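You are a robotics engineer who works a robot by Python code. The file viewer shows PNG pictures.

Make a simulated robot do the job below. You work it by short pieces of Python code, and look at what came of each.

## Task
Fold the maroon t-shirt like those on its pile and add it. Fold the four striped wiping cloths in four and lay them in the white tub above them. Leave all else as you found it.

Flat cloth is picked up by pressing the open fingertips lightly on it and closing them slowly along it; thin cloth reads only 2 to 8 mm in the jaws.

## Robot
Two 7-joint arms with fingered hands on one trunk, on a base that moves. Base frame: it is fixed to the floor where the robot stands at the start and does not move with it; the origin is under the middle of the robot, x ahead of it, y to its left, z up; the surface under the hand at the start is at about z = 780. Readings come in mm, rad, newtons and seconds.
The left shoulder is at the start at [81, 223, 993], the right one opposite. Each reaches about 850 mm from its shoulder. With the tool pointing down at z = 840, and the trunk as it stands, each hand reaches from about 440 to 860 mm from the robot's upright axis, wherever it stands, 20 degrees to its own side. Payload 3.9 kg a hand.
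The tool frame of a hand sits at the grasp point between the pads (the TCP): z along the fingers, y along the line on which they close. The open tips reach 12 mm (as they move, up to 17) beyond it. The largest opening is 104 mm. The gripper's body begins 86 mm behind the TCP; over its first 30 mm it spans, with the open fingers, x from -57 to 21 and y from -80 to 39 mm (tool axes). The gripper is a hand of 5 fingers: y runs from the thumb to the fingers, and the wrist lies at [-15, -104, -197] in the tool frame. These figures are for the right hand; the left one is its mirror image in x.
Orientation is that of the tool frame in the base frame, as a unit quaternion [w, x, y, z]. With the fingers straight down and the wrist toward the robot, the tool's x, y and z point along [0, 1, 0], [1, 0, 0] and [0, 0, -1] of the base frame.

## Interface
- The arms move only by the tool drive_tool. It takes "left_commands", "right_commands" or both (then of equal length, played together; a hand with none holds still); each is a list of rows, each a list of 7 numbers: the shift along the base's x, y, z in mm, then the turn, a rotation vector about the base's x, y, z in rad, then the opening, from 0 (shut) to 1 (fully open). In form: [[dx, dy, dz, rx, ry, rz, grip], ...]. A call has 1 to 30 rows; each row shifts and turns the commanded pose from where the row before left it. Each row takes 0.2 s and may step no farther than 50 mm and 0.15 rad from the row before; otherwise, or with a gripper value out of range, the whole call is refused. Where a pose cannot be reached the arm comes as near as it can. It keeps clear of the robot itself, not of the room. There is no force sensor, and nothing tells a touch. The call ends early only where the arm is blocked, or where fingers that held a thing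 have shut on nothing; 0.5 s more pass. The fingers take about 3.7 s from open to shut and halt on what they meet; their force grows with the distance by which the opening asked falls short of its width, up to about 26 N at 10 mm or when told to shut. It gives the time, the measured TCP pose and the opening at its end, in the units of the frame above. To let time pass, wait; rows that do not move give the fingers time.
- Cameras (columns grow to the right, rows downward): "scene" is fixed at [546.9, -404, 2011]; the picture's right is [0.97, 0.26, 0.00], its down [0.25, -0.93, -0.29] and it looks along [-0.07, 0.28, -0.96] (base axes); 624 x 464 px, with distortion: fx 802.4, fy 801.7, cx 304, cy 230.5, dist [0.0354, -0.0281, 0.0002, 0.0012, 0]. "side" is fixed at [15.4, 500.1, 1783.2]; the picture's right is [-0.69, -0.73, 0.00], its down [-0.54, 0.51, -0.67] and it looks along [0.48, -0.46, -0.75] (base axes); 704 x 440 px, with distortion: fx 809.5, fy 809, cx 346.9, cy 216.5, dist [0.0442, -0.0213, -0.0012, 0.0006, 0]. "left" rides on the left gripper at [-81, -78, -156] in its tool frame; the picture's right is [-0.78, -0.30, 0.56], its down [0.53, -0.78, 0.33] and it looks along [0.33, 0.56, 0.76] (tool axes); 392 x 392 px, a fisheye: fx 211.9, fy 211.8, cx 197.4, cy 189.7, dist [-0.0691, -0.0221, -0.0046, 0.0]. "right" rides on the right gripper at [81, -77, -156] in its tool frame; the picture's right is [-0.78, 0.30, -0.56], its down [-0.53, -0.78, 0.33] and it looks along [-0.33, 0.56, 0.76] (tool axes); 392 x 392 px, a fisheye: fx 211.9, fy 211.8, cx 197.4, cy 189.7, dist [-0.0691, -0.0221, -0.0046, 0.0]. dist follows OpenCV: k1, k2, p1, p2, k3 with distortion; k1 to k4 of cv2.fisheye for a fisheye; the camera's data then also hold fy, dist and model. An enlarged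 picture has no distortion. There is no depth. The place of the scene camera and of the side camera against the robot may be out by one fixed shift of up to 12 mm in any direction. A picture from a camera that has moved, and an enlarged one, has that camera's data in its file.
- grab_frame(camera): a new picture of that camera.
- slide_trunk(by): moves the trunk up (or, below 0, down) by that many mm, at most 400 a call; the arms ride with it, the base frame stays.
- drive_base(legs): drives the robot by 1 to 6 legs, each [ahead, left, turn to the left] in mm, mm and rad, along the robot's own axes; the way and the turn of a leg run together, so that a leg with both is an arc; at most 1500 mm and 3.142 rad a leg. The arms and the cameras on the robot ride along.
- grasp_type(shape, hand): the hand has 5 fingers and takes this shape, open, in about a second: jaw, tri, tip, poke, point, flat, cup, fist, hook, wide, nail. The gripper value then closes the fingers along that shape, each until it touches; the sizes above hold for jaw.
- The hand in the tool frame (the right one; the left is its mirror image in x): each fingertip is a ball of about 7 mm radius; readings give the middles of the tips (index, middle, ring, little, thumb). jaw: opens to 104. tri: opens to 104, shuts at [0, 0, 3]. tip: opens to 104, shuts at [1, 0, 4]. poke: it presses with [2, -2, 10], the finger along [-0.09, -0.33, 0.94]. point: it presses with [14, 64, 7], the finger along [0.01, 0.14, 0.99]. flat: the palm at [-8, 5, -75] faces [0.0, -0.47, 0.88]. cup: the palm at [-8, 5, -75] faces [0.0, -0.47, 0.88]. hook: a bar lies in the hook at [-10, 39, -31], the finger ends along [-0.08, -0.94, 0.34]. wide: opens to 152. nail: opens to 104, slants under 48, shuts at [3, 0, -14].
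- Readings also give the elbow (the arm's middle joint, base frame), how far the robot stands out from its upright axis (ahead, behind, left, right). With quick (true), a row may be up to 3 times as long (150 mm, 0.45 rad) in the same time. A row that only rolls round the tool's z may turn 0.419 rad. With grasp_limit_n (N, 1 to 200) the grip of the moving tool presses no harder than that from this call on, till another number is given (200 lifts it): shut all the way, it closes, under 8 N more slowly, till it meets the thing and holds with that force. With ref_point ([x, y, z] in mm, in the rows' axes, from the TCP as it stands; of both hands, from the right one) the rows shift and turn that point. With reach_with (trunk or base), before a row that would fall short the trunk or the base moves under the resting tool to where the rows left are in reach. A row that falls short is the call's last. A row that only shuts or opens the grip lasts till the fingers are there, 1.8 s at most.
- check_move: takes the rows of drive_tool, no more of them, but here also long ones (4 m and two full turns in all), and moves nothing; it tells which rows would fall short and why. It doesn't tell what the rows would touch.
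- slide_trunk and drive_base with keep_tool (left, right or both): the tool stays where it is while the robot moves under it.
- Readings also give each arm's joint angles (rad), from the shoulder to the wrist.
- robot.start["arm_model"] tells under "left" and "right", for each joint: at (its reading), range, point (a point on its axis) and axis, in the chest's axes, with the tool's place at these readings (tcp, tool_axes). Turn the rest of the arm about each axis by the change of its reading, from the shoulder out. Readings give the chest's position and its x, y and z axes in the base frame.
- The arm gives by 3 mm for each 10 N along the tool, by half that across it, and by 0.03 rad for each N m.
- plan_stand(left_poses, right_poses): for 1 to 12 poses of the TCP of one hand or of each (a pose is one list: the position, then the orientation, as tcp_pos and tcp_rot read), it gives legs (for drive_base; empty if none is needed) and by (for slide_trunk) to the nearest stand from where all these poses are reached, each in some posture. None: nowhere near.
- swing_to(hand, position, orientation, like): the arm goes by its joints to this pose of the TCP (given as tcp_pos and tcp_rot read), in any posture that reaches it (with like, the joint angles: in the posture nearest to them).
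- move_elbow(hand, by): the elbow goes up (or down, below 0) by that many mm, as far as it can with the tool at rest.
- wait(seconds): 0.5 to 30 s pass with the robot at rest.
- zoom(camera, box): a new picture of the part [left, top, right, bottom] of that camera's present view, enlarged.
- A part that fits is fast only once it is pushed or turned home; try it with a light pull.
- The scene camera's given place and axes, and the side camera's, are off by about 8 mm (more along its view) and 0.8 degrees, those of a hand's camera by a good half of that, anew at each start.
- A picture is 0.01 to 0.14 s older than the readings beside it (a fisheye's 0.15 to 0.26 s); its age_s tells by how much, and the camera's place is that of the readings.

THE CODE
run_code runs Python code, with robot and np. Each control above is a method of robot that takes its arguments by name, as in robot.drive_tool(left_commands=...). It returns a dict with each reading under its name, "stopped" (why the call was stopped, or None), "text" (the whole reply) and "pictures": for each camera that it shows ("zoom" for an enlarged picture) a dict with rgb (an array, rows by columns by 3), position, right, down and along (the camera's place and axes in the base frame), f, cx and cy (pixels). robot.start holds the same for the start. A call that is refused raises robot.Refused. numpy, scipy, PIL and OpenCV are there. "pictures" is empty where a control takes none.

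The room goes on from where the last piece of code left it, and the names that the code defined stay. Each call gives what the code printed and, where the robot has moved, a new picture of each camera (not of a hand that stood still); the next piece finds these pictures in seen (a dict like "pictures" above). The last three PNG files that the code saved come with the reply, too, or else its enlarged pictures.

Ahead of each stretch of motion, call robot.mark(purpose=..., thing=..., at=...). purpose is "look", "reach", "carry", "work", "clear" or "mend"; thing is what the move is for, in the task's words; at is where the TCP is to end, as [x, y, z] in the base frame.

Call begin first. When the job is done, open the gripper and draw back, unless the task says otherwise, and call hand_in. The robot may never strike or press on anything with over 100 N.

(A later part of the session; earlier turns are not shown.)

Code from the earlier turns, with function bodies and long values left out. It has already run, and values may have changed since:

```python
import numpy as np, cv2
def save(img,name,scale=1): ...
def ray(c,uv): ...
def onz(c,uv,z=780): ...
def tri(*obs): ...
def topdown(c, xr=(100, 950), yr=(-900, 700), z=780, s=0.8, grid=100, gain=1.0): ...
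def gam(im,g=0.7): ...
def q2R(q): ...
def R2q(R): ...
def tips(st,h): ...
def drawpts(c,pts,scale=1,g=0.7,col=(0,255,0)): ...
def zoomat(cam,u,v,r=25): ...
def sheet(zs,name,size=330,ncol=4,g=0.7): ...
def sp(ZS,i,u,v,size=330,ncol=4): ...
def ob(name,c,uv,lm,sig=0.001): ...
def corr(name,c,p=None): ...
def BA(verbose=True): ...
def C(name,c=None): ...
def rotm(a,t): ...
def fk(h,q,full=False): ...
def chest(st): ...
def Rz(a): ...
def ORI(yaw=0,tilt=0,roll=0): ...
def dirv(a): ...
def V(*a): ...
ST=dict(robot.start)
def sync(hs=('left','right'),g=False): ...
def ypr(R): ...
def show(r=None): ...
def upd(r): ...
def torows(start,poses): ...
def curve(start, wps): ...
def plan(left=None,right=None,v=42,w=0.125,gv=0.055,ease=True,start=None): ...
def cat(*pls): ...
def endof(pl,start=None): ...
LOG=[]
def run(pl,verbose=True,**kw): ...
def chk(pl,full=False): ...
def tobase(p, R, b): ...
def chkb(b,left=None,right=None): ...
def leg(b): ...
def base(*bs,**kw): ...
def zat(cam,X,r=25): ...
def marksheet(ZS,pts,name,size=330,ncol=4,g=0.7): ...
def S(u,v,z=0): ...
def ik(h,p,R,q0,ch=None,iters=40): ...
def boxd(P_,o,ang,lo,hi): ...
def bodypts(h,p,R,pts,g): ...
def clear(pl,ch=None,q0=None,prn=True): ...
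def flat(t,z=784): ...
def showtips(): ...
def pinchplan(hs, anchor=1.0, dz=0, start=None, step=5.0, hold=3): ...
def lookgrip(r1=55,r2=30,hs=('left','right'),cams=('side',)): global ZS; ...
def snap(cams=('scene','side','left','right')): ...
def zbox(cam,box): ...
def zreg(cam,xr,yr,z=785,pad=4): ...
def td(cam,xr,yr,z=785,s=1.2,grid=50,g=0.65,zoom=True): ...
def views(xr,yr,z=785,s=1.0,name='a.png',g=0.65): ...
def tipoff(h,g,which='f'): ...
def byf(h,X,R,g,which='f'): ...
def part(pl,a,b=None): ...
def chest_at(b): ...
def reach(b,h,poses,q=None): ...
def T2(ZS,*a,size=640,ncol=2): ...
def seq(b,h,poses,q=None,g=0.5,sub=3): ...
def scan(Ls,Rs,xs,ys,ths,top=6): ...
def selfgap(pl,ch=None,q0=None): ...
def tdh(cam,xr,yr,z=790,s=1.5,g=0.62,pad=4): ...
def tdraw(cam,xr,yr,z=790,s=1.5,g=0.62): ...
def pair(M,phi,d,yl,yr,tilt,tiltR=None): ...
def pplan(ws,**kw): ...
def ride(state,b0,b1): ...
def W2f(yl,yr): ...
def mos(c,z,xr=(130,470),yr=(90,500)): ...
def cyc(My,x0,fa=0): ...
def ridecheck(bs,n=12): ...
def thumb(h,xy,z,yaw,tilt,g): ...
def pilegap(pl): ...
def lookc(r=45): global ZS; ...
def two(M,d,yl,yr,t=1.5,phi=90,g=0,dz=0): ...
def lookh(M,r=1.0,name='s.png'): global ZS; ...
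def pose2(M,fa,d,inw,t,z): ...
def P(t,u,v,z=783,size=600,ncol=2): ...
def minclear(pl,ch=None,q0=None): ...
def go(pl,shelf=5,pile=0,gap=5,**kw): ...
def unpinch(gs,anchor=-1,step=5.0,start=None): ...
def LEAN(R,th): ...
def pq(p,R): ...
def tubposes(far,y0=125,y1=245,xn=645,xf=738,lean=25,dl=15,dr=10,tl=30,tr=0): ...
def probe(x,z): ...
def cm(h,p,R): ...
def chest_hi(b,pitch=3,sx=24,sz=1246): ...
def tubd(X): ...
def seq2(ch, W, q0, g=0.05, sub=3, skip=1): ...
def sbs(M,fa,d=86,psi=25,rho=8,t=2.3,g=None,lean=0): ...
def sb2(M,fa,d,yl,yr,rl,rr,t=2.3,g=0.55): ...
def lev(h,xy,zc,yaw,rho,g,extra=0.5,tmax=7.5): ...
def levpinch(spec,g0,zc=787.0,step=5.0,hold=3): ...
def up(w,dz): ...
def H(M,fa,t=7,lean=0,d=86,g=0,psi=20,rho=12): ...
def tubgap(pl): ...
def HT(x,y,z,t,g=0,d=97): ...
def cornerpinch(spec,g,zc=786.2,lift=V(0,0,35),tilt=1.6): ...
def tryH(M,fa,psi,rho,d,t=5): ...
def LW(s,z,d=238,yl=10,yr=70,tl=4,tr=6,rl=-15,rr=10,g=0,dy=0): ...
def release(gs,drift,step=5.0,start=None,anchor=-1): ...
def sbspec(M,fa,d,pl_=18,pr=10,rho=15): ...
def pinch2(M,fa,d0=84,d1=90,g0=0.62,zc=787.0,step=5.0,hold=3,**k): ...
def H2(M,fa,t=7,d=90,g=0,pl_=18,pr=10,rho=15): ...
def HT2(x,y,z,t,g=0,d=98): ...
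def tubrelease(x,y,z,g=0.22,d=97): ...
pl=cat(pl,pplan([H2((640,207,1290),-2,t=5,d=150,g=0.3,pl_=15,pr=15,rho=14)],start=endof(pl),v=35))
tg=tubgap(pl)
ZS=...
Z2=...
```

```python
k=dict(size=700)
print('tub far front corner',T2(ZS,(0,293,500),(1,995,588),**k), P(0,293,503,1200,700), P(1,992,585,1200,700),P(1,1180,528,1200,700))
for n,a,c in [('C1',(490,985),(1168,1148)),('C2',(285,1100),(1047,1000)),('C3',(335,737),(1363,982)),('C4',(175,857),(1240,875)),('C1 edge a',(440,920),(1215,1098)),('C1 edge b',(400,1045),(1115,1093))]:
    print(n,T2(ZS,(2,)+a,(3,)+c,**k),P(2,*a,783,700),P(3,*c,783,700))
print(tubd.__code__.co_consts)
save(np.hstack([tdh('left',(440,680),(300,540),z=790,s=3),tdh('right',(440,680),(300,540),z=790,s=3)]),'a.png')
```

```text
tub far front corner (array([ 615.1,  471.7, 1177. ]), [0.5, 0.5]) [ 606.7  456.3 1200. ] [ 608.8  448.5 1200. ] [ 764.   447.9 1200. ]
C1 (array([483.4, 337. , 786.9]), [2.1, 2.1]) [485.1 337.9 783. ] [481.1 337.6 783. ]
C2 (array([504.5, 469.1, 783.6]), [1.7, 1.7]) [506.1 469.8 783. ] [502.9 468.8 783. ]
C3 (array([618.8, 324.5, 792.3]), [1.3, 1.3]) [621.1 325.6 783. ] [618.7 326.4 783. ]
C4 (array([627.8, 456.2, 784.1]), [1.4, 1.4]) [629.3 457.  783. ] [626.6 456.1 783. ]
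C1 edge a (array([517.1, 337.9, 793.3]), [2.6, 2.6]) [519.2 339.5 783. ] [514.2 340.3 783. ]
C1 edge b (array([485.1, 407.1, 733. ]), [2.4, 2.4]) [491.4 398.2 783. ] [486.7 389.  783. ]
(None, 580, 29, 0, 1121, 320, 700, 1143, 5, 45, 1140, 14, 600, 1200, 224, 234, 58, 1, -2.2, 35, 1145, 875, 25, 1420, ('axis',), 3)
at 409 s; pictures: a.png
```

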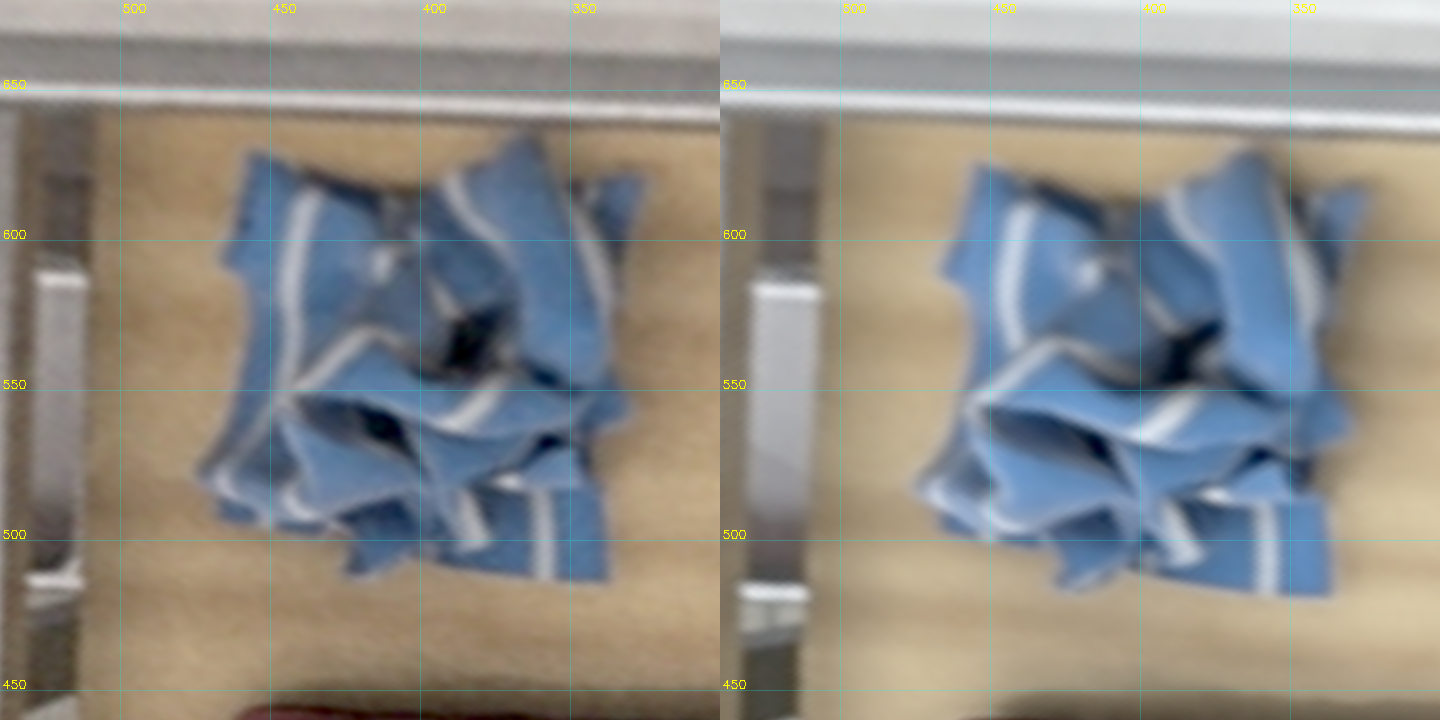

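```python
pl=plan(left=[(V(560,400,1275),ORI(5,5,-5),0.35)],right=[(V(535,-60,1275),ORI(5,4,35),0.38)],v=40)
robot.mark(purpose='reach',thing='blue striped cloth',at=[515,352,860])
if go(pl):
    ridecheck([(-24,55,-0.04)])
    r=base((-24,55,-0.04))
    if not r['stopped'] and ST['robot x, y, heading'][0]<0:
        r=upd(robot.slide_trunk(by=-250)); LOG.append(r); sync(); show()
        snap(); ZS=[zat('left',V(520,370,800),50),zat('scene',V(520,360,800),45),zat('right',V(520,370,800),25),zat('side',V(560,370,800),60)]
        sheet(ZS,'s.png',size=700,ncol=2,g=0.6)
```

```text
rows 7 shelf,wall,pile [126. 191. 376.] self 100.0
t 412.0 stopped None base [66.8, 185.0, -0.011] chest [41.1, 186.3, 1267.4]
  left [559.3, 400.2, 1275.9] [ 4.9  5.  -5.3] w 34.7 cmd [ 560.  400. 1275.] elb [307.0, 647.0, 1302.0] q [1.682, 0.881, -1.058, 1.892, 1.21, -1.691, 1.019]
  right [535.2, -59.5, 1275.6] [ 5.  4. 35.] w 40.6 cmd [ 535.  -60. 1275.] elb [233.0, -323.0, 1231.0] q [1.25, 1.077, -0.616, 1.827, 1.616, -1.339, 0.775]
shelf clearance [ 64. 113.] {'left': (array([ 475.,  256., 1275.]), array([ 3.3,  5. , -5. ])), 'right': (array([ 437., -203., 1275.]), array([ 3.3,  4. , 35. ]))}
t 414.1 stopped None base [-22.1, 53.8, -0.043] chest [-51.1, 58.5, 1267.4]
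  left [473.1, 258.3, 1275.5] [ 3.4  5.  -4.9] w 34.7 cmd [ 473.1  258.3 1275.5] elb [228.0, 511.0, 1303.0] q [1.684, 0.878, -1.059, 1.892, 1.206, -1.693, 1.019]
  right [436.2, -200.6, 1275.5] [ 3.5  4.  35. ] w 40.6 cmd [ 436.2 -200.6 1275.5] elb [127.0, -455.0, 1231.0] q [1.248, 1.077, -0.616, 1.827, 1.616, -1.339, 0.775]
t 417.7 stopped None base [-22.0, 53.9, -0.043] chest [17.3, 55.7, 1009.5]
  left [471.9, 259.0, 1026.8] [ 3.6  5.1 -4.9] w 34.7 cmd [ 471.9  259.  1026.8] elb [308.0, 498.0, 1001.0] q [1.745, 0.819, -0.67, 2.082, 1.203, -2.016, 1.066]
  right [435.1, -200.6, 1027.3] [ 3.3  4.1 35.2] w 40.6 cmd [ 435.1 -200.6 1027.3] elb [176.0, -464.0, 946.0] q [1.319, 1.105, -0.291, 2.026, 1.648, -1.497, 0.904]
at 418 s; pictures: scene, right, left, side, s.png
```

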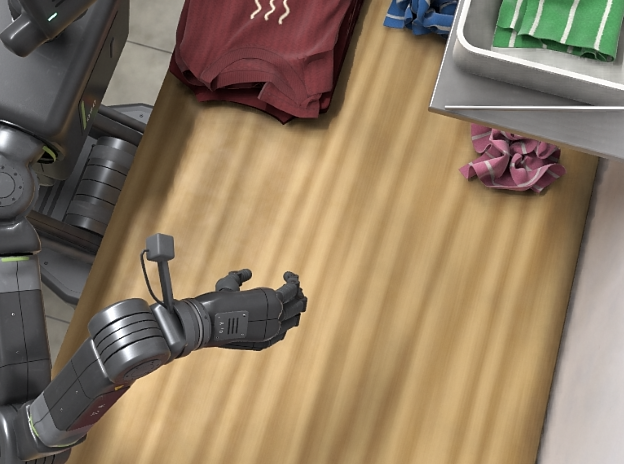

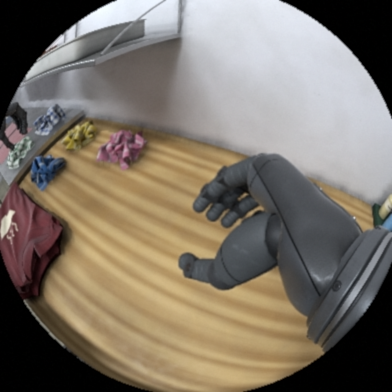

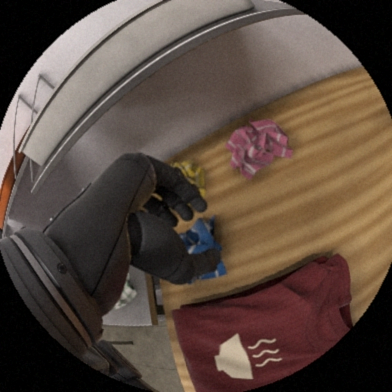

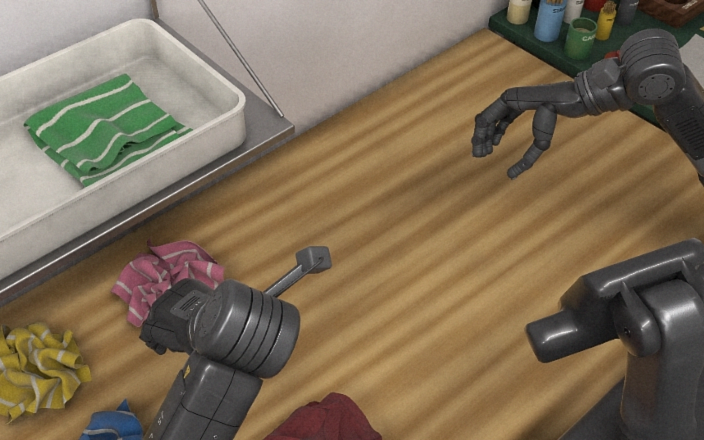

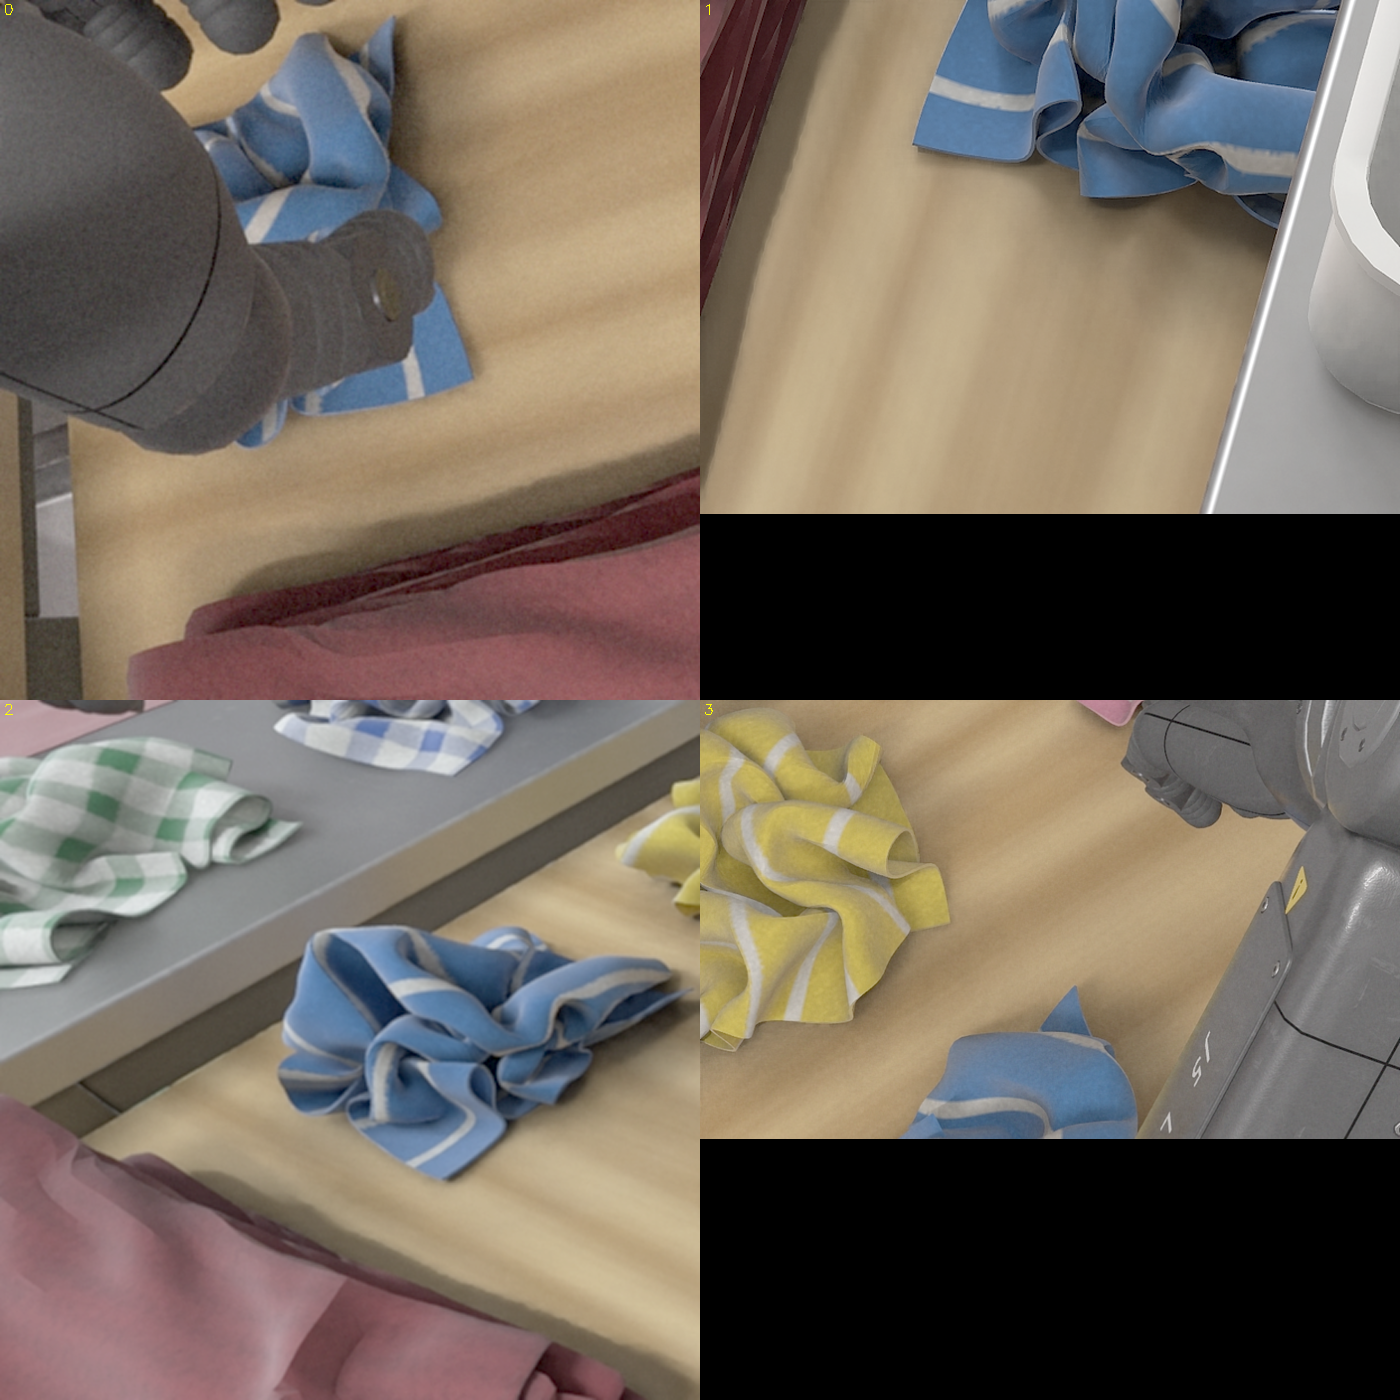

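```python
k=dict(size=700)
print('tip',T2(ZS,(0,472,379),(1,913,146),(2,447,1180),**k))
print('foot',T2(ZS,(1,1030,158),(2,505,1125),**k))
print('crest edge',T2(ZS,(1,1060,100),(2,480,1066),**k))
print('crest stripe',T2(ZS,(1,1058,38),(2,420,1062),**k))
print('valley',T2(ZS,(1,1078,170),(2,510,1118),**k))
print('next',T2(ZS,(1,1082,196),(2,555,1100),**k),T2(ZS,(1,1082,125),(2,500,1080),**k))
```

```text
tip (array([483.2, 339.4, 781.1]), [1.2, 0.7, 1.9])
foot (array([517.7, 346.2, 779.4]), [1.7, 1.7])
crest edge (array([525.1, 345.7, 812.3]), [1.0, 1.0])
crest stripe (array([517.7, 366.1, 815. ]), [1.9, 1.9])
valley (array([528.4, 353.2, 772.6]), [6.7, 6.7])
next (array([536.6, 334.9, 782.6]), [0.8, 0.8]) (array([531. , 350.8, 796.1]), [1.5, 1.5])
at 418 s; pictures: none, as the robot has not moved
```

```python
RL=ORI(3,4,4); T=V(520,352,802)
p1=plan(left=[(V(505,335,900),ORI(3,4,0),0.26),(T+V(-1,0,32),RL,0.24),(T,RL,0.24)],v=[40,25,12])
p2=pinchplan(['left'],anchor=0,start=endof(p1),step=6,hold=3)
p3=plan(left=[(T+V(0,-8,55),RL,0)],start=endof(p2),v=18,ease=False)
robot.mark(purpose='reach',thing='blue striped cloth',at=[float(x) for x in T])
if go(cat(p1,p2,p3)):
    snap(); X=V(520,345,830); ZS=[zat('left',X,80),zat('right',X,28)]
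    sheet(ZS,'s.png',size=700,ncol=2,g=0.6)
```

```text
rows 23 shelf,wall,pile [ 83. 318. -40.] self 386.0
NOT RUN: clearance {'left': array([ 0, 10, 10])}
at 418 s; pictures: scene, side
```

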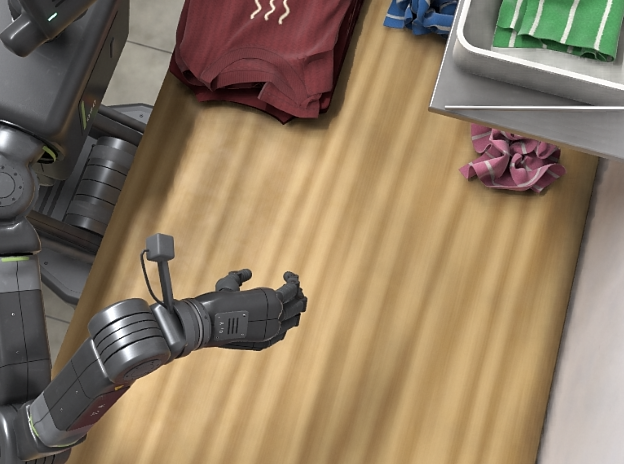

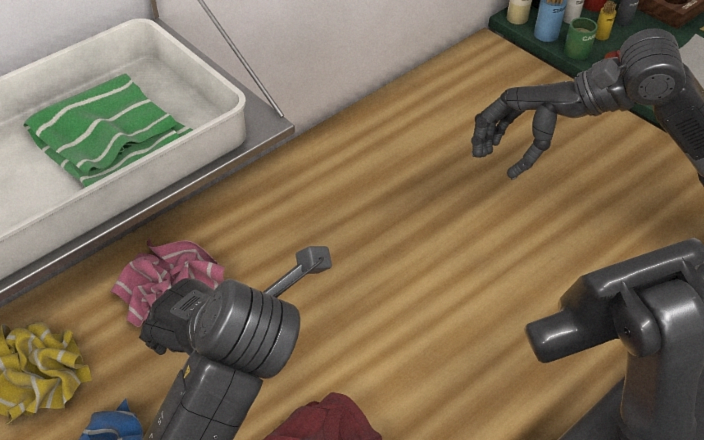

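```python
r=chk(p1,full=True); print(r['text'])
q=ST['left_joint angles']
for p,R,g in p1['left']:
    q,ep,er,pts=ik('left',p,R,q); print(p.round(),pts[3].round(),pts[5].round(),np.round(q,2))
```

```text
every row is in reach
left fingertips at the last pose, as now bent (base frame): [[547.0, 347.0, 798.0], [546.0, 364.0, 799.0], [546.0, 380.0, 804.0], [545.0, 394.0, 817.0], [496.0, 350.0, 796.0]]
[ 477.  272. 1009.] [302. 501. 980.] [ 354.  294. 1195.] [ 1.64  0.83 -0.61  2.09  1.15 -2.01  1.01]
[486. 295. 975.] [291. 505. 939.] [ 364.  314. 1162.] [ 1.45  0.84 -0.49  2.12  1.04 -2.    0.9 ]
[494. 314. 944.] [279. 504. 904.] [ 374.  329. 1132.] [ 1.29  0.83 -0.37  2.13  0.94 -1.98  0.78]
[501. 329. 916.] [267. 502. 876.] [ 382.  340. 1105.] [ 1.15  0.81 -0.29  2.13  0.86 -1.95  0.69]
[507. 338. 890.] [255. 501. 856.] [ 389.  345. 1079.] [ 1.05  0.8  -0.26  2.13  0.79 -1.91  0.63]
[513. 346. 865.] [243. 501. 842.] [ 395.  348. 1055.] [ 0.97  0.8  -0.24  2.12  0.73 -1.86  0.59]
[518. 351. 844.] [233. 502. 832.] [ 400.  349. 1034.] [ 0.91  0.8  -0.25  2.11  0.68 -1.81  0.57]
[519. 352. 828.] [226. 502. 826.] [ 401.  347. 1018.] [ 0.87  0.8  -0.26  2.11  0.64 -1.77  0.57]
[520. 352. 815.] [219. 502. 820.] [ 402.  347. 1005.] [ 0.83  0.8  -0.26  2.11  0.62 -1.74  0.57]
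[520. 352. 805.] [214. 502. 816.] [402. 347. 995.] [ 0.8   0.8  -0.26  2.11  0.61 -1.71  0.57]
[520. 352. 802.] [212. 503. 814.] [402. 347. 992.] [ 0.79  0.8  -0.26  2.11  0.6  -1.7   0.57]
at 418 s; pictures: scene, side
```

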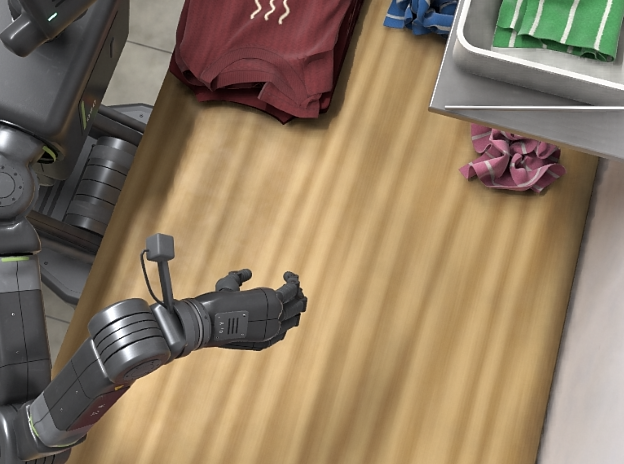

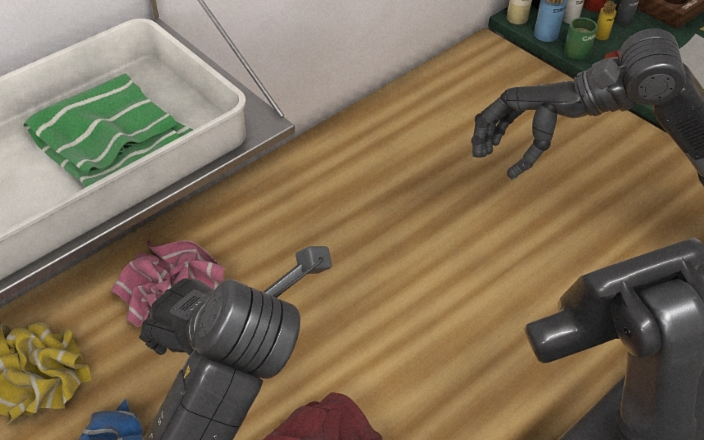

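```python
pa=plan(left=[(V(494,314,948),ORI(3,4,-2),0.27)],v=40,ease=False)
if go(pa):
    p1=plan(left=[(T+V(-1,0,32),RL,0.24),(T,RL,0.24)],v=[35,12])
    print(minclear(p1)['left'][:,2].round())
```

```text
rows 3 shelf,wall,pile [ 83. 342.   8.] self 390.0
t 419.6 stopped None base [-22.0, 53.9, -0.043] chest [18.3, 55.9, 1008.5]
  left [496.4, 312.6, 946.7] [ 3.1  3.8 -2.2] w 28.5 cmd [494. 314. 948.] elb [241.0, 554.0, 985.0] q [1.639, 1.094, -0.862, 2.121, 1.176, -1.686, 0.965]
  right [436.4, -200.1, 1025.9] [ 3.3  4.  35.1] w 40.6 cmd [ 435.1 -200.6 1027.3] elb [177.0, -464.0, 945.0] q [1.323, 1.103, -0.293, 2.025, 1.646, -1.499, 0.906]
[81. 61. 56. 40. 30. 23. 20. 20.]
at 420 s; pictures: scene, left, side
```

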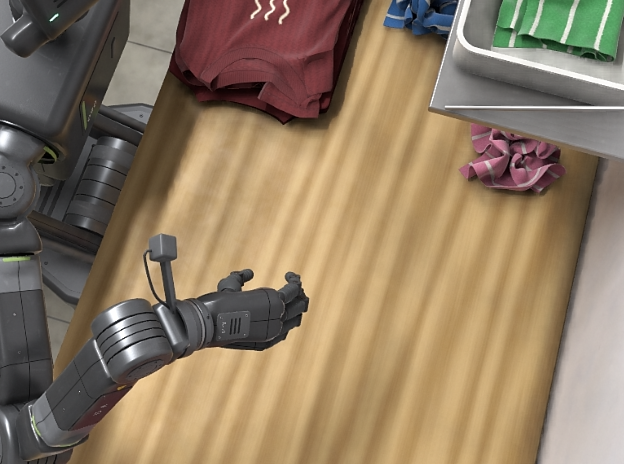

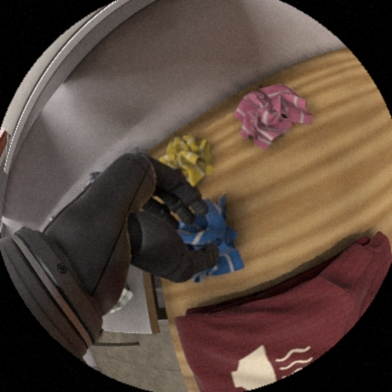

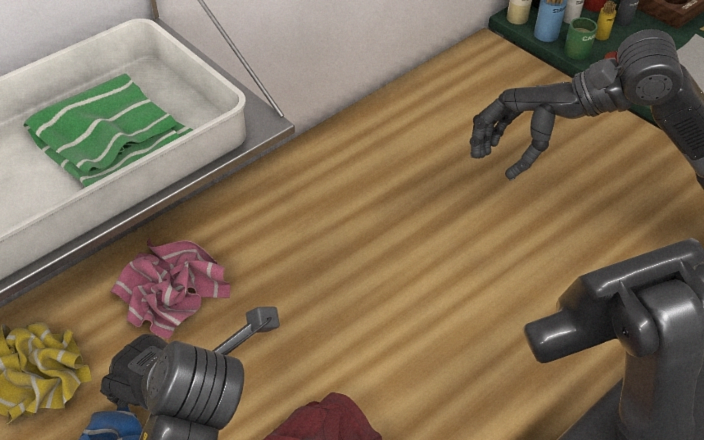

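```python
p2=pinchplan(['left'],anchor=0,start=endof(p1),step=6,hold=3)
p3=plan(left=[(T+V(0,-8,55),RL,0)],start=endof(p2),v=18,ease=False)
if go(cat(p1,p2,p3)):
    snap(); X=V(520,345,830); ZS=[zat('left',X,80),zat('right',X,28)]
    sheet(ZS,'s.png',size=700,ncol=2,g=0.6)
```

```text
rows 20 shelf,wall,pile [113. 318.  20.] self 406.0
t 425.1 stopped None base [-22.0, 53.9, -0.043] chest [17.5, 56.0, 1010.1]
  left [521.1, 343.1, 855.3] [2.6 3.8 4.1] w 3.7 cmd [520. 344. 857.] elb [220.0, 563.0, 957.0] q [1.428, 1.148, -0.956, 2.108, 0.949, -1.506, 0.902]
  right [436.3, -200.0, 1025.8] [ 3.3  4.  35.1] w 40.6 cmd [ 435.1 -200.6 1027.3] elb [175.0, -464.0, 946.0] q [1.314, 1.103, -0.293, 2.026, 1.644, -1.496, 0.902]
at 425 s; pictures: scene, left, side, s.png
```

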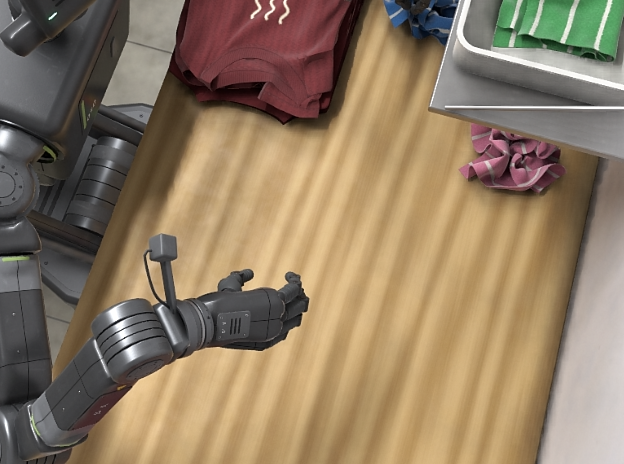

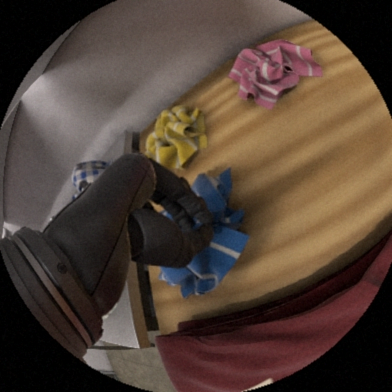

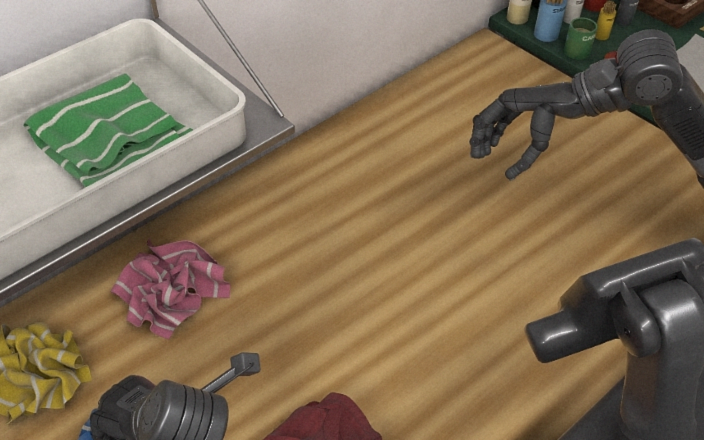

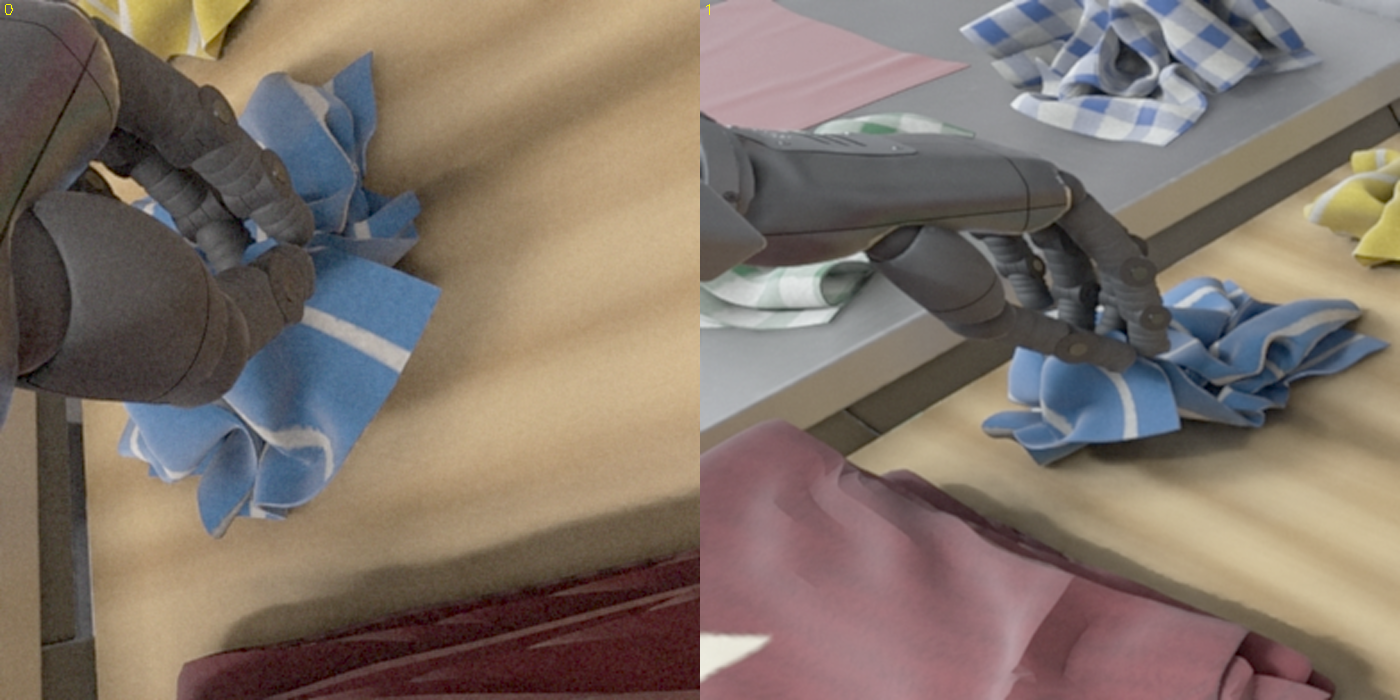

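```python
pl=plan(left=[(V(520,270,935),ORI(3,4,2),0),(V(505,120,1060),ORI(3,4,0),0),(V(490,-10,1150),ORI(3,5,0),0)],v=36)
robot.mark(purpose='carry',thing='blue striped cloth',at=[490,-10,1150])
if go(pl):
    snap(); lookh(V(490,-10,990),r=1.1)
```

```text
rows 14 shelf,wall,pile [ 41. 322.  67.] self 134.0
t 428.8 stopped None base [-22.0, 53.9, -0.043] chest [18.0, 54.4, 1009.3]
  left [492.0, -11.7, 1148.4] [ 2.7  4.9 -0.1] w 3.7 cmd [ 490.  -10. 1150.] elb [307.0, 274.0, 1222.0] q [2.545, 0.082, -1.442, 1.269, 1.513, -1.749, 1.251]
  right [436.3, -200.4, 1025.7] [ 3.3  4.  35.1] w 40.6 cmd [ 435.1 -200.6 1027.3] elb [177.0, -464.0, 945.0] q [1.321, 1.1, -0.295, 2.028, 1.642, -1.499, 0.908]
at 432 s; pictures: scene, left, side, s.png
```

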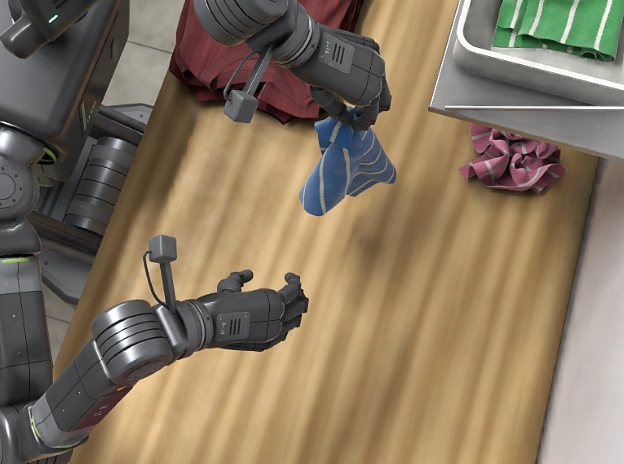

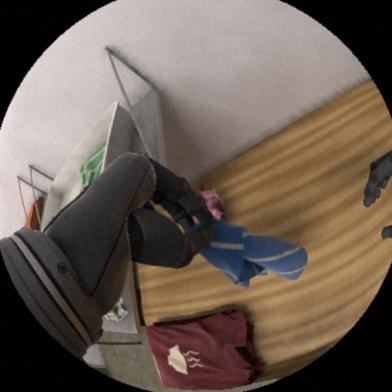

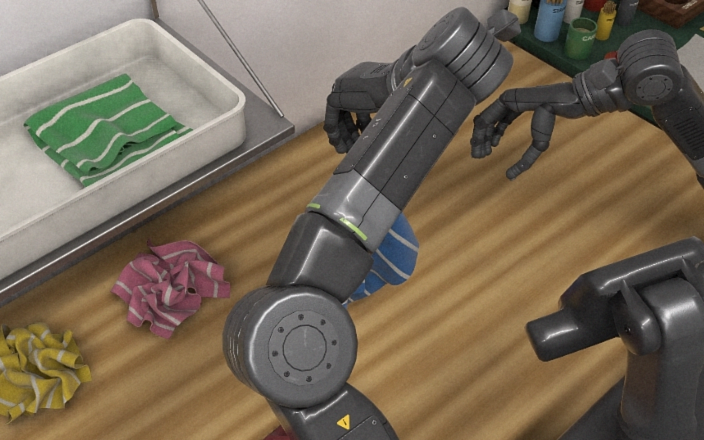

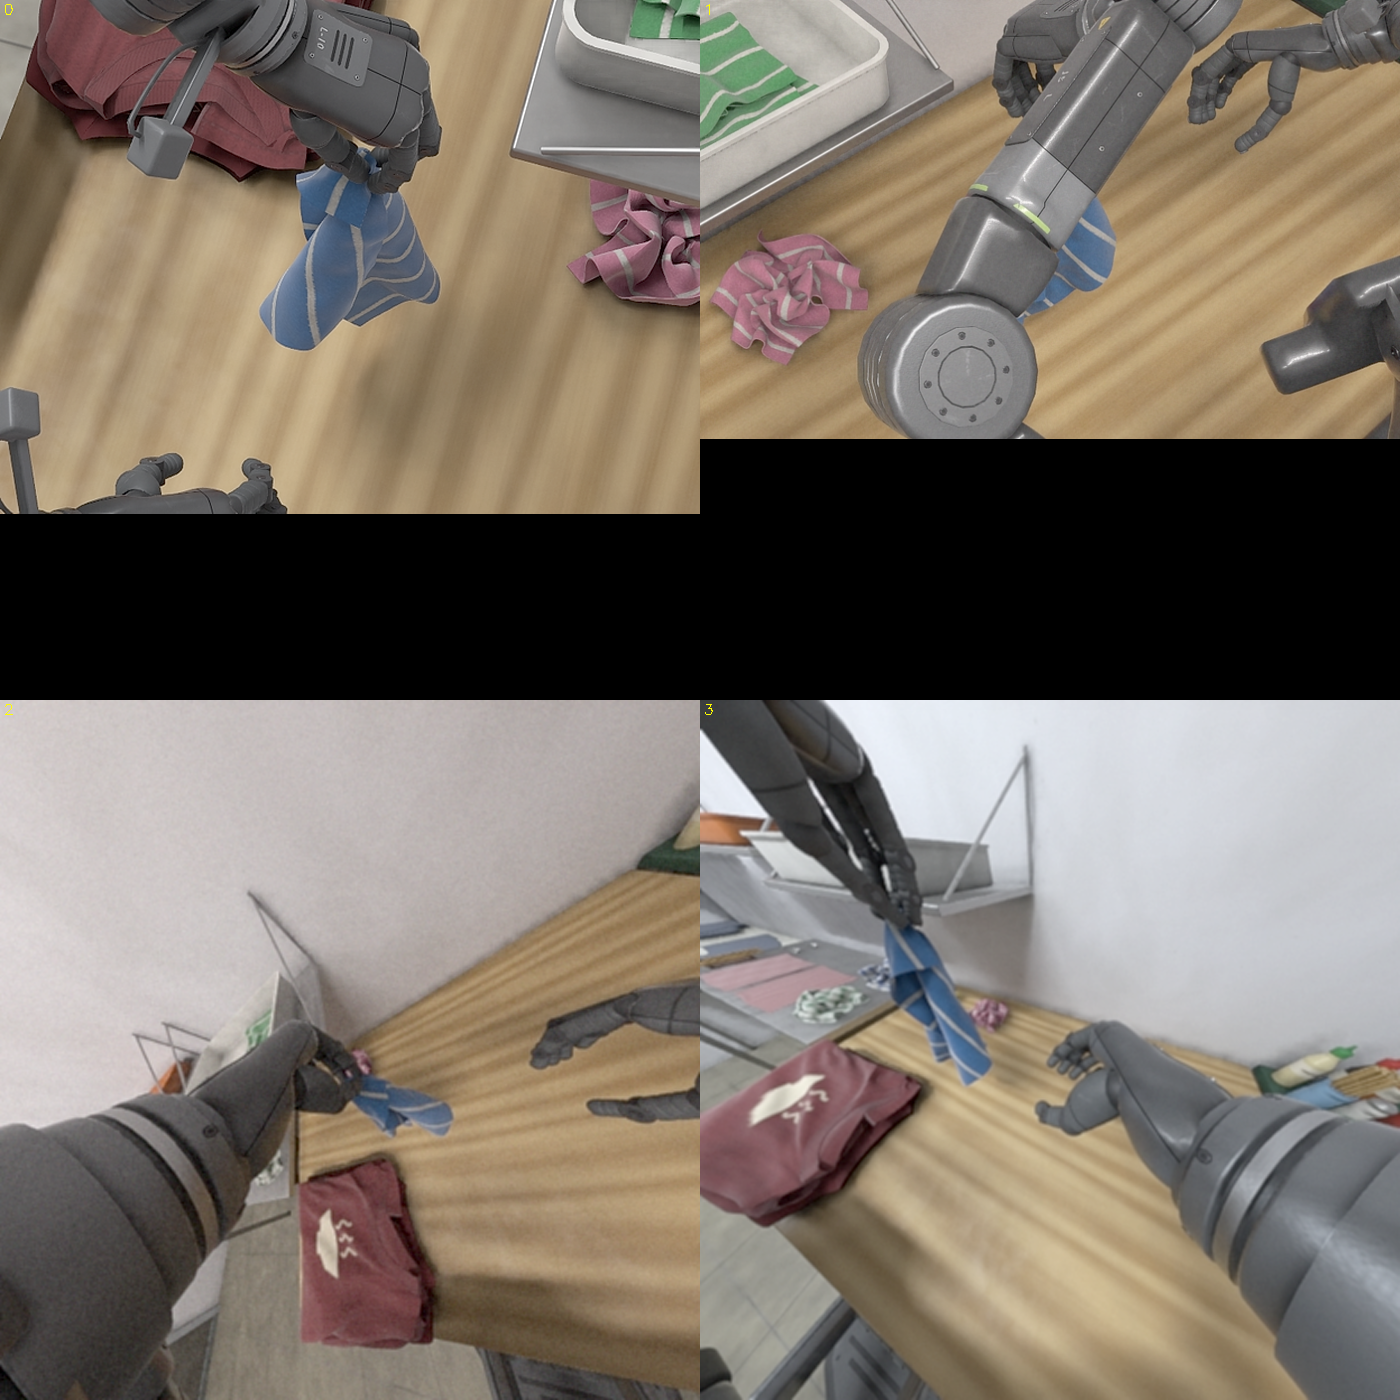

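```python
X=V(485,-25,1030)
ZS=[zat('scene',X,62),zat('right',X,58),zat('left',V(480,-25,1070),62),zat('side',V(480,-40,950),60)]
sheet(ZS,'s.png',size=760,ncol=2,g=0.55)
```

```text
at 433 s; pictures: s.png
```

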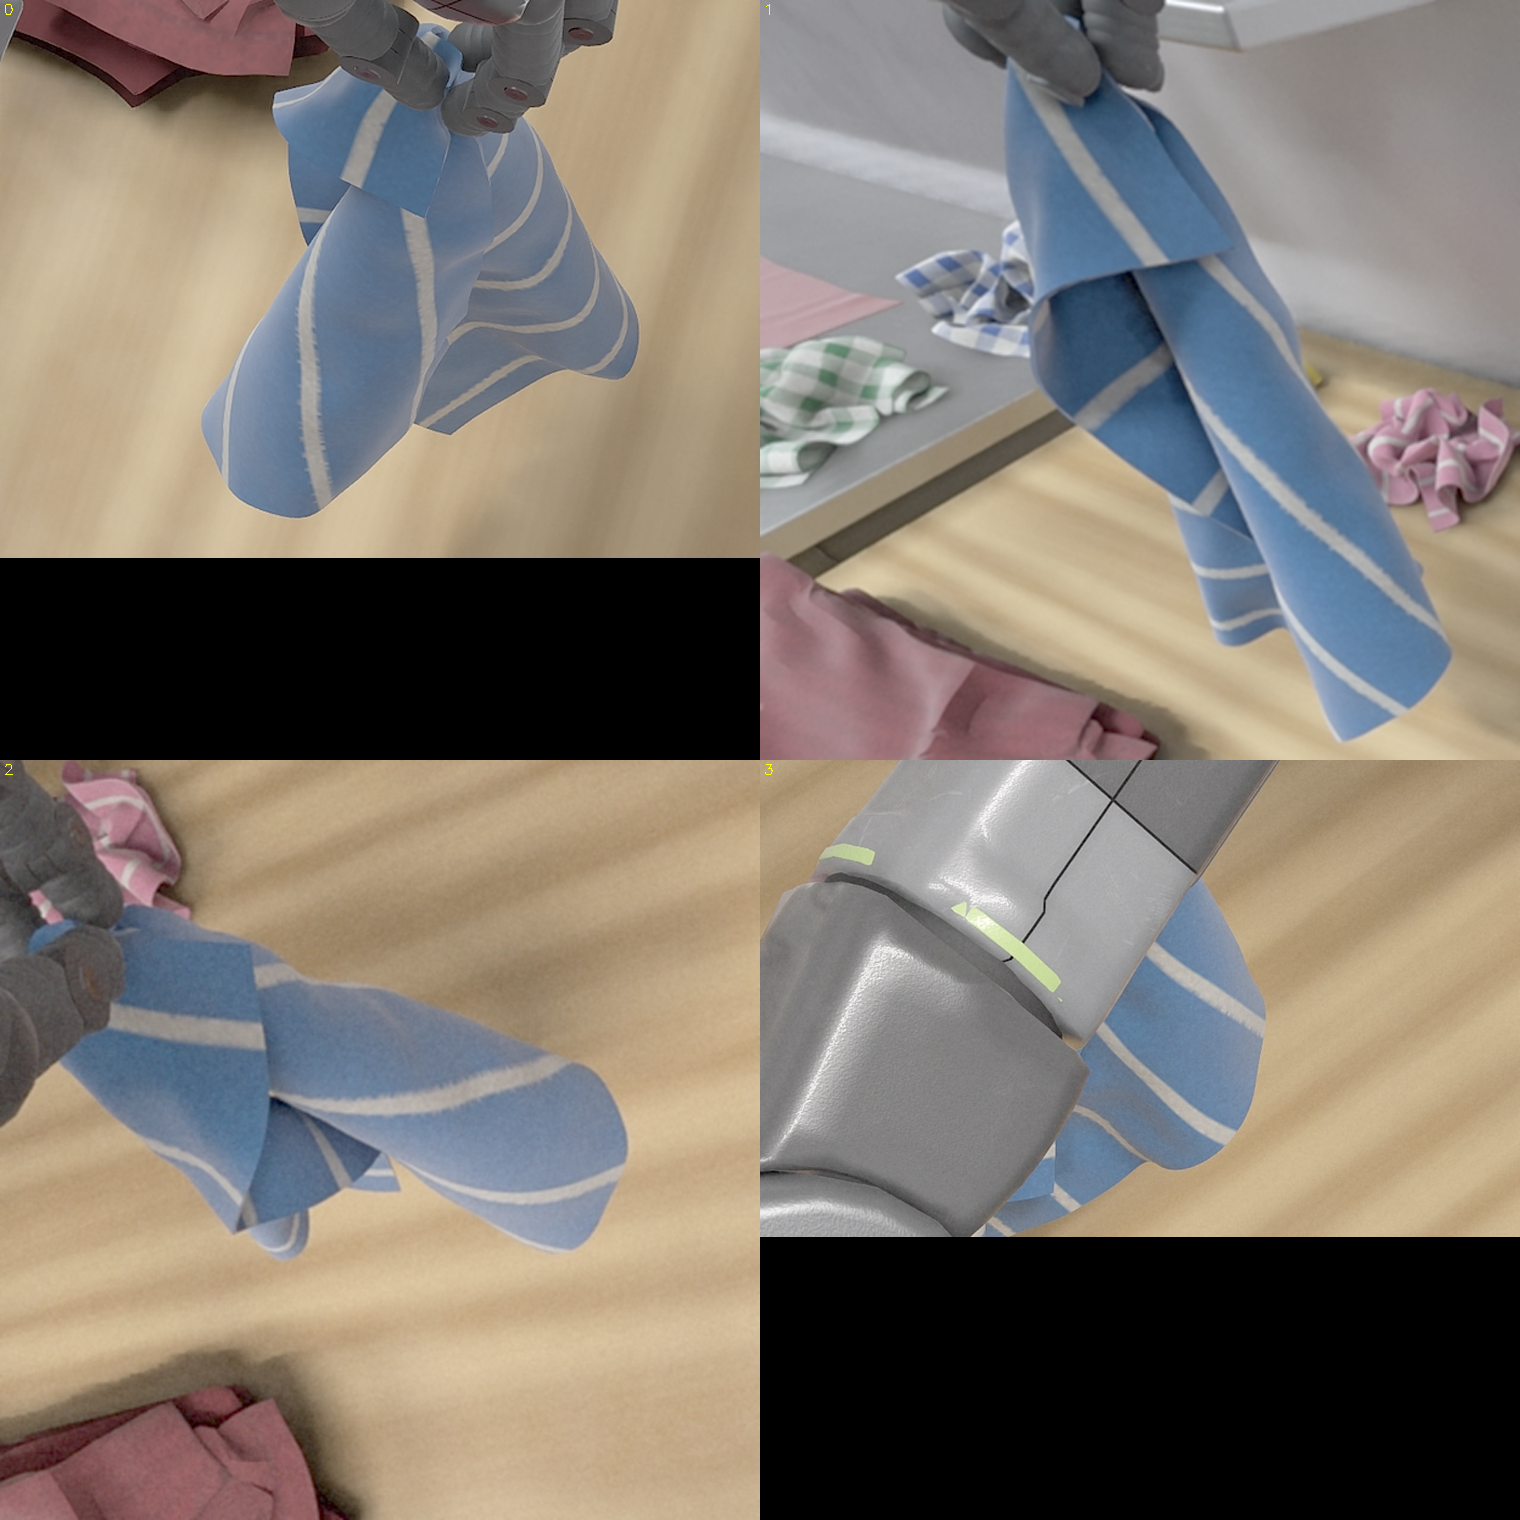

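```python
k=dict(size=760)
print('C1',T2(ZS,(0,425,216),(1,1234,249),(2,250,944),**k))
print('C1 stripe end',T2(ZS,(0,349,182),(1,1155,264),(2,263,1035),**k))
print('C1 side up',T2(ZS,(0,447,150),(1,1150,125),(2,150,940),**k))
print('s2 end',T2(ZS,(0,275,100),(1,1038,312),(2,242,1205),**k))
print('body s at flap',T2(ZS,(0,412,212),(1,1210,260),(2,255,975),**k))
print('body s1 end',T2(ZS,(0,322,508),(1,1440,628),(2,562,1062),**k))
print('body s2 end',T2(ZS,(0,226,484),(1,1404,712),(2,624,1172),(3,1262,1028),**k))
print('C2?',T2(ZS,(2,399,1190),(3,1054,1196),**k))
print('C4?',T2(ZS,(0,452,434),(2,399,1190),**k))
print(tips(ST,'left').round())
```

```text
C1 (array([ 496.1,  -33.6, 1103.7]), [1.2, 0.5, 1.4])
C1 stripe end (array([ 474. ,  -30.5, 1107.9]), [1.0, 0.5, 1.1])
C1 side up (array([ 496.9,  -23.1, 1131.5]), [2.9, 1.7, 2.8])
s2 end (array([ 448. ,  -10.7, 1101.9]), [2.1, 2.2, 3.0])
body s at flap (array([ 490.6,  -31.2, 1101.7]), [2.5, 2.1, 1.9])
body s1 end (array([479.9, -71.7, 956.5]), [2.4, 1.4, 1.3])
body s2 end (array([447.9, -68.4, 937.6]), [0.7, 1.2, 1.3, 1.7])
C2? (array([470.6,  11. , 894.5]), [0.1, 0.1])
C4? (array([506.4,  68. , 660. ]), [5.5, 5.5])
[[ 503.  -18. 1146.]
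 [ 500.   -0. 1146.]
 [ 494.   16. 1149.]
 [ 494.   31. 1161.]
 [ 489.  -14. 1147.]]
at 433 s; pictures: none, as the robot has not moved
```

```python
b=ST['robot x, y, heading']
for yl,rl in [(-15,-85),(0,-85),(-15,-100)]:
  for yr,tr in [(72,65),(80,80),(60,80)]:
    pl=plan(left=[(V(490,0,1145),ORI(yl,0,rl),0)],right=[(V(465,-125,1160),ORI(yr,tr,0),0.3),][:1],v=30,w=0.12)
    pg=plan(right=[(V(478,-28,1160),ORI(yr,tr,0),0.25)],left=[tuple(pl['left'][-1])],start=endof(pl))
    full=cat(pl,pg)
    print(yl,rl,yr,tr,len(pl['left']),chk(full)[:110].replace('\n',' '),selfgap(full).min(),minclear(full)['left'].min(0).round(),[seq(b,h,[(p,R_) for p,R_,_ in full[h]],sub=1)[:3] for h in full])
```

```text
-15 -85 72 65 14 every row is in reach left fingertips at the last pose, as now bent (base frame): [[500.0, -8.0, 1150.0], [499 17.0 [ 30. 324.  81.] [(0.28, 6, 0), (0.48, 4, 0)]
-15 -85 80 80 14 every row is in reach left fingertips at the last pose, as now bent (base frame): [[500.0, -8.0, 1150.0], [499 12.0 [ 30. 324.  81.] [(0.28, 6, 0), (0.47, 4, 0)]
-15 -85 60 80 14 every row is in reach left fingertips at the last pose, as now bent (base frame): [[500.0, -8.0, 1150.0], [499 12.0 [ 30. 324.  81.] [(0.28, 6, 0), (0.37, 4, 0)]
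0 -85 72 65 14 every row is in reach left fingertips at the last pose, as now bent (base frame): [[502.0, -5.0, 1150.0], [500 15.0 [ 48. 342. 103.] [(0.28, 6, 0), (0.48, 4, 0)]
0 -85 80 80 14 every row is in reach left fingertips at the last pose, as now bent (base frame): [[502.0, -5.0, 1150.0], [500 10.0 [ 48. 342. 103.] [(0.28, 6, 0), (0.47, 4, 0)]
0 -85 60 80 14 every row is in reach left fingertips at the last pose, as now bent (base frame): [[502.0, -5.0, 1150.0], [500 10.0 [ 48. 342. 103.] [(0.28, 6, 0), (0.37, 4, 0)]
-15 -100 72 65 16 every row is in reach left fingertips at the last pose, as now bent (base frame): [[501.0, -6.0, 1151.0], [498 17.0 [ 31. 324.  44.] [(0.28, 6, 0), (0.48, 4, 0)]
-15 -100 80 80 16 every row is in reach left fingertips at the last pose, as now bent (base frame): [[501.0, -6.0, 1151.0], [498 12.0 [ 31. 324.  44.] [(0.28, 6, 0), (0.47, 4, 0)]
-15 -100 60 80 16 every row is in reach left fingertips at the last pose, as now bent (base frame): [[501.0, -6.0, 1151.0], [498 12.0 [ 31. 324.  44.] [(0.28, 6, 0), (0.37, 4, 0)]
at 433 s; pictures: scene, side
```

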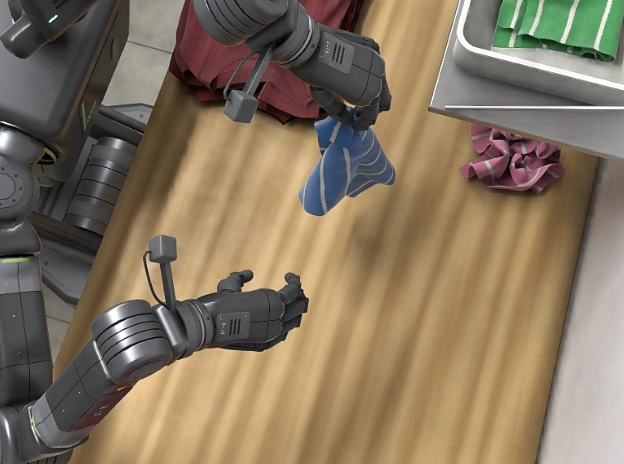

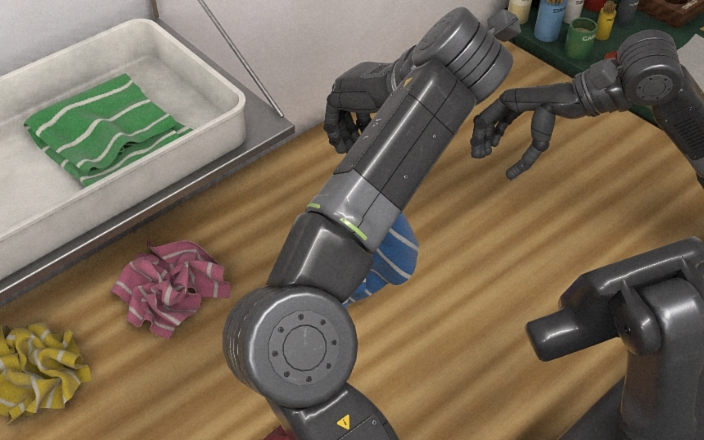

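```python
pl=plan(left=[(V(490,0,1145),ORI(-8,0,-88),0)],v=30,w=0.12)
robot.mark(purpose='work',thing='blue striped cloth',at=[490,0,1145])
if go(pl):
    snap(); X=V(485,-30,1120)
    ZS=[zat('scene',V(485,-30,1060),66),zat('right',V(485,-25,1040),68),zat('left',X,70),zat('side',V(480,-30,1020),110)]
    sheet(ZS,'s.png',size=760,ncol=2,g=0.55)
```

```text
rows 14 shelf,wall,pile [ 40. 334.  85.] self 145.0
t 435.8 stopped None base [-22.0, 53.9, -0.043] chest [18.5, 55.3, 1008.9]
  left [491.6, -1.1, 1142.8] [ -8.3   0.  -88.1] w 3.4 cmd [ 490.    0. 1145.] elb [333.0, 466.0, 994.0] q [1.747, 0.709, -1.03, 1.976, 1.213, -0.564, 2.007]
  right [436.1, -200.6, 1025.5] [ 3.3  4.  35.1] w 40.6 cmd [ 435.1 -200.6 1027.3] elb [176.0, -464.0, 945.0] q [1.319, 1.105, -0.29, 2.028, 1.646, -1.499, 0.906]
at 438 s; pictures: scene, left, side, s.png
```

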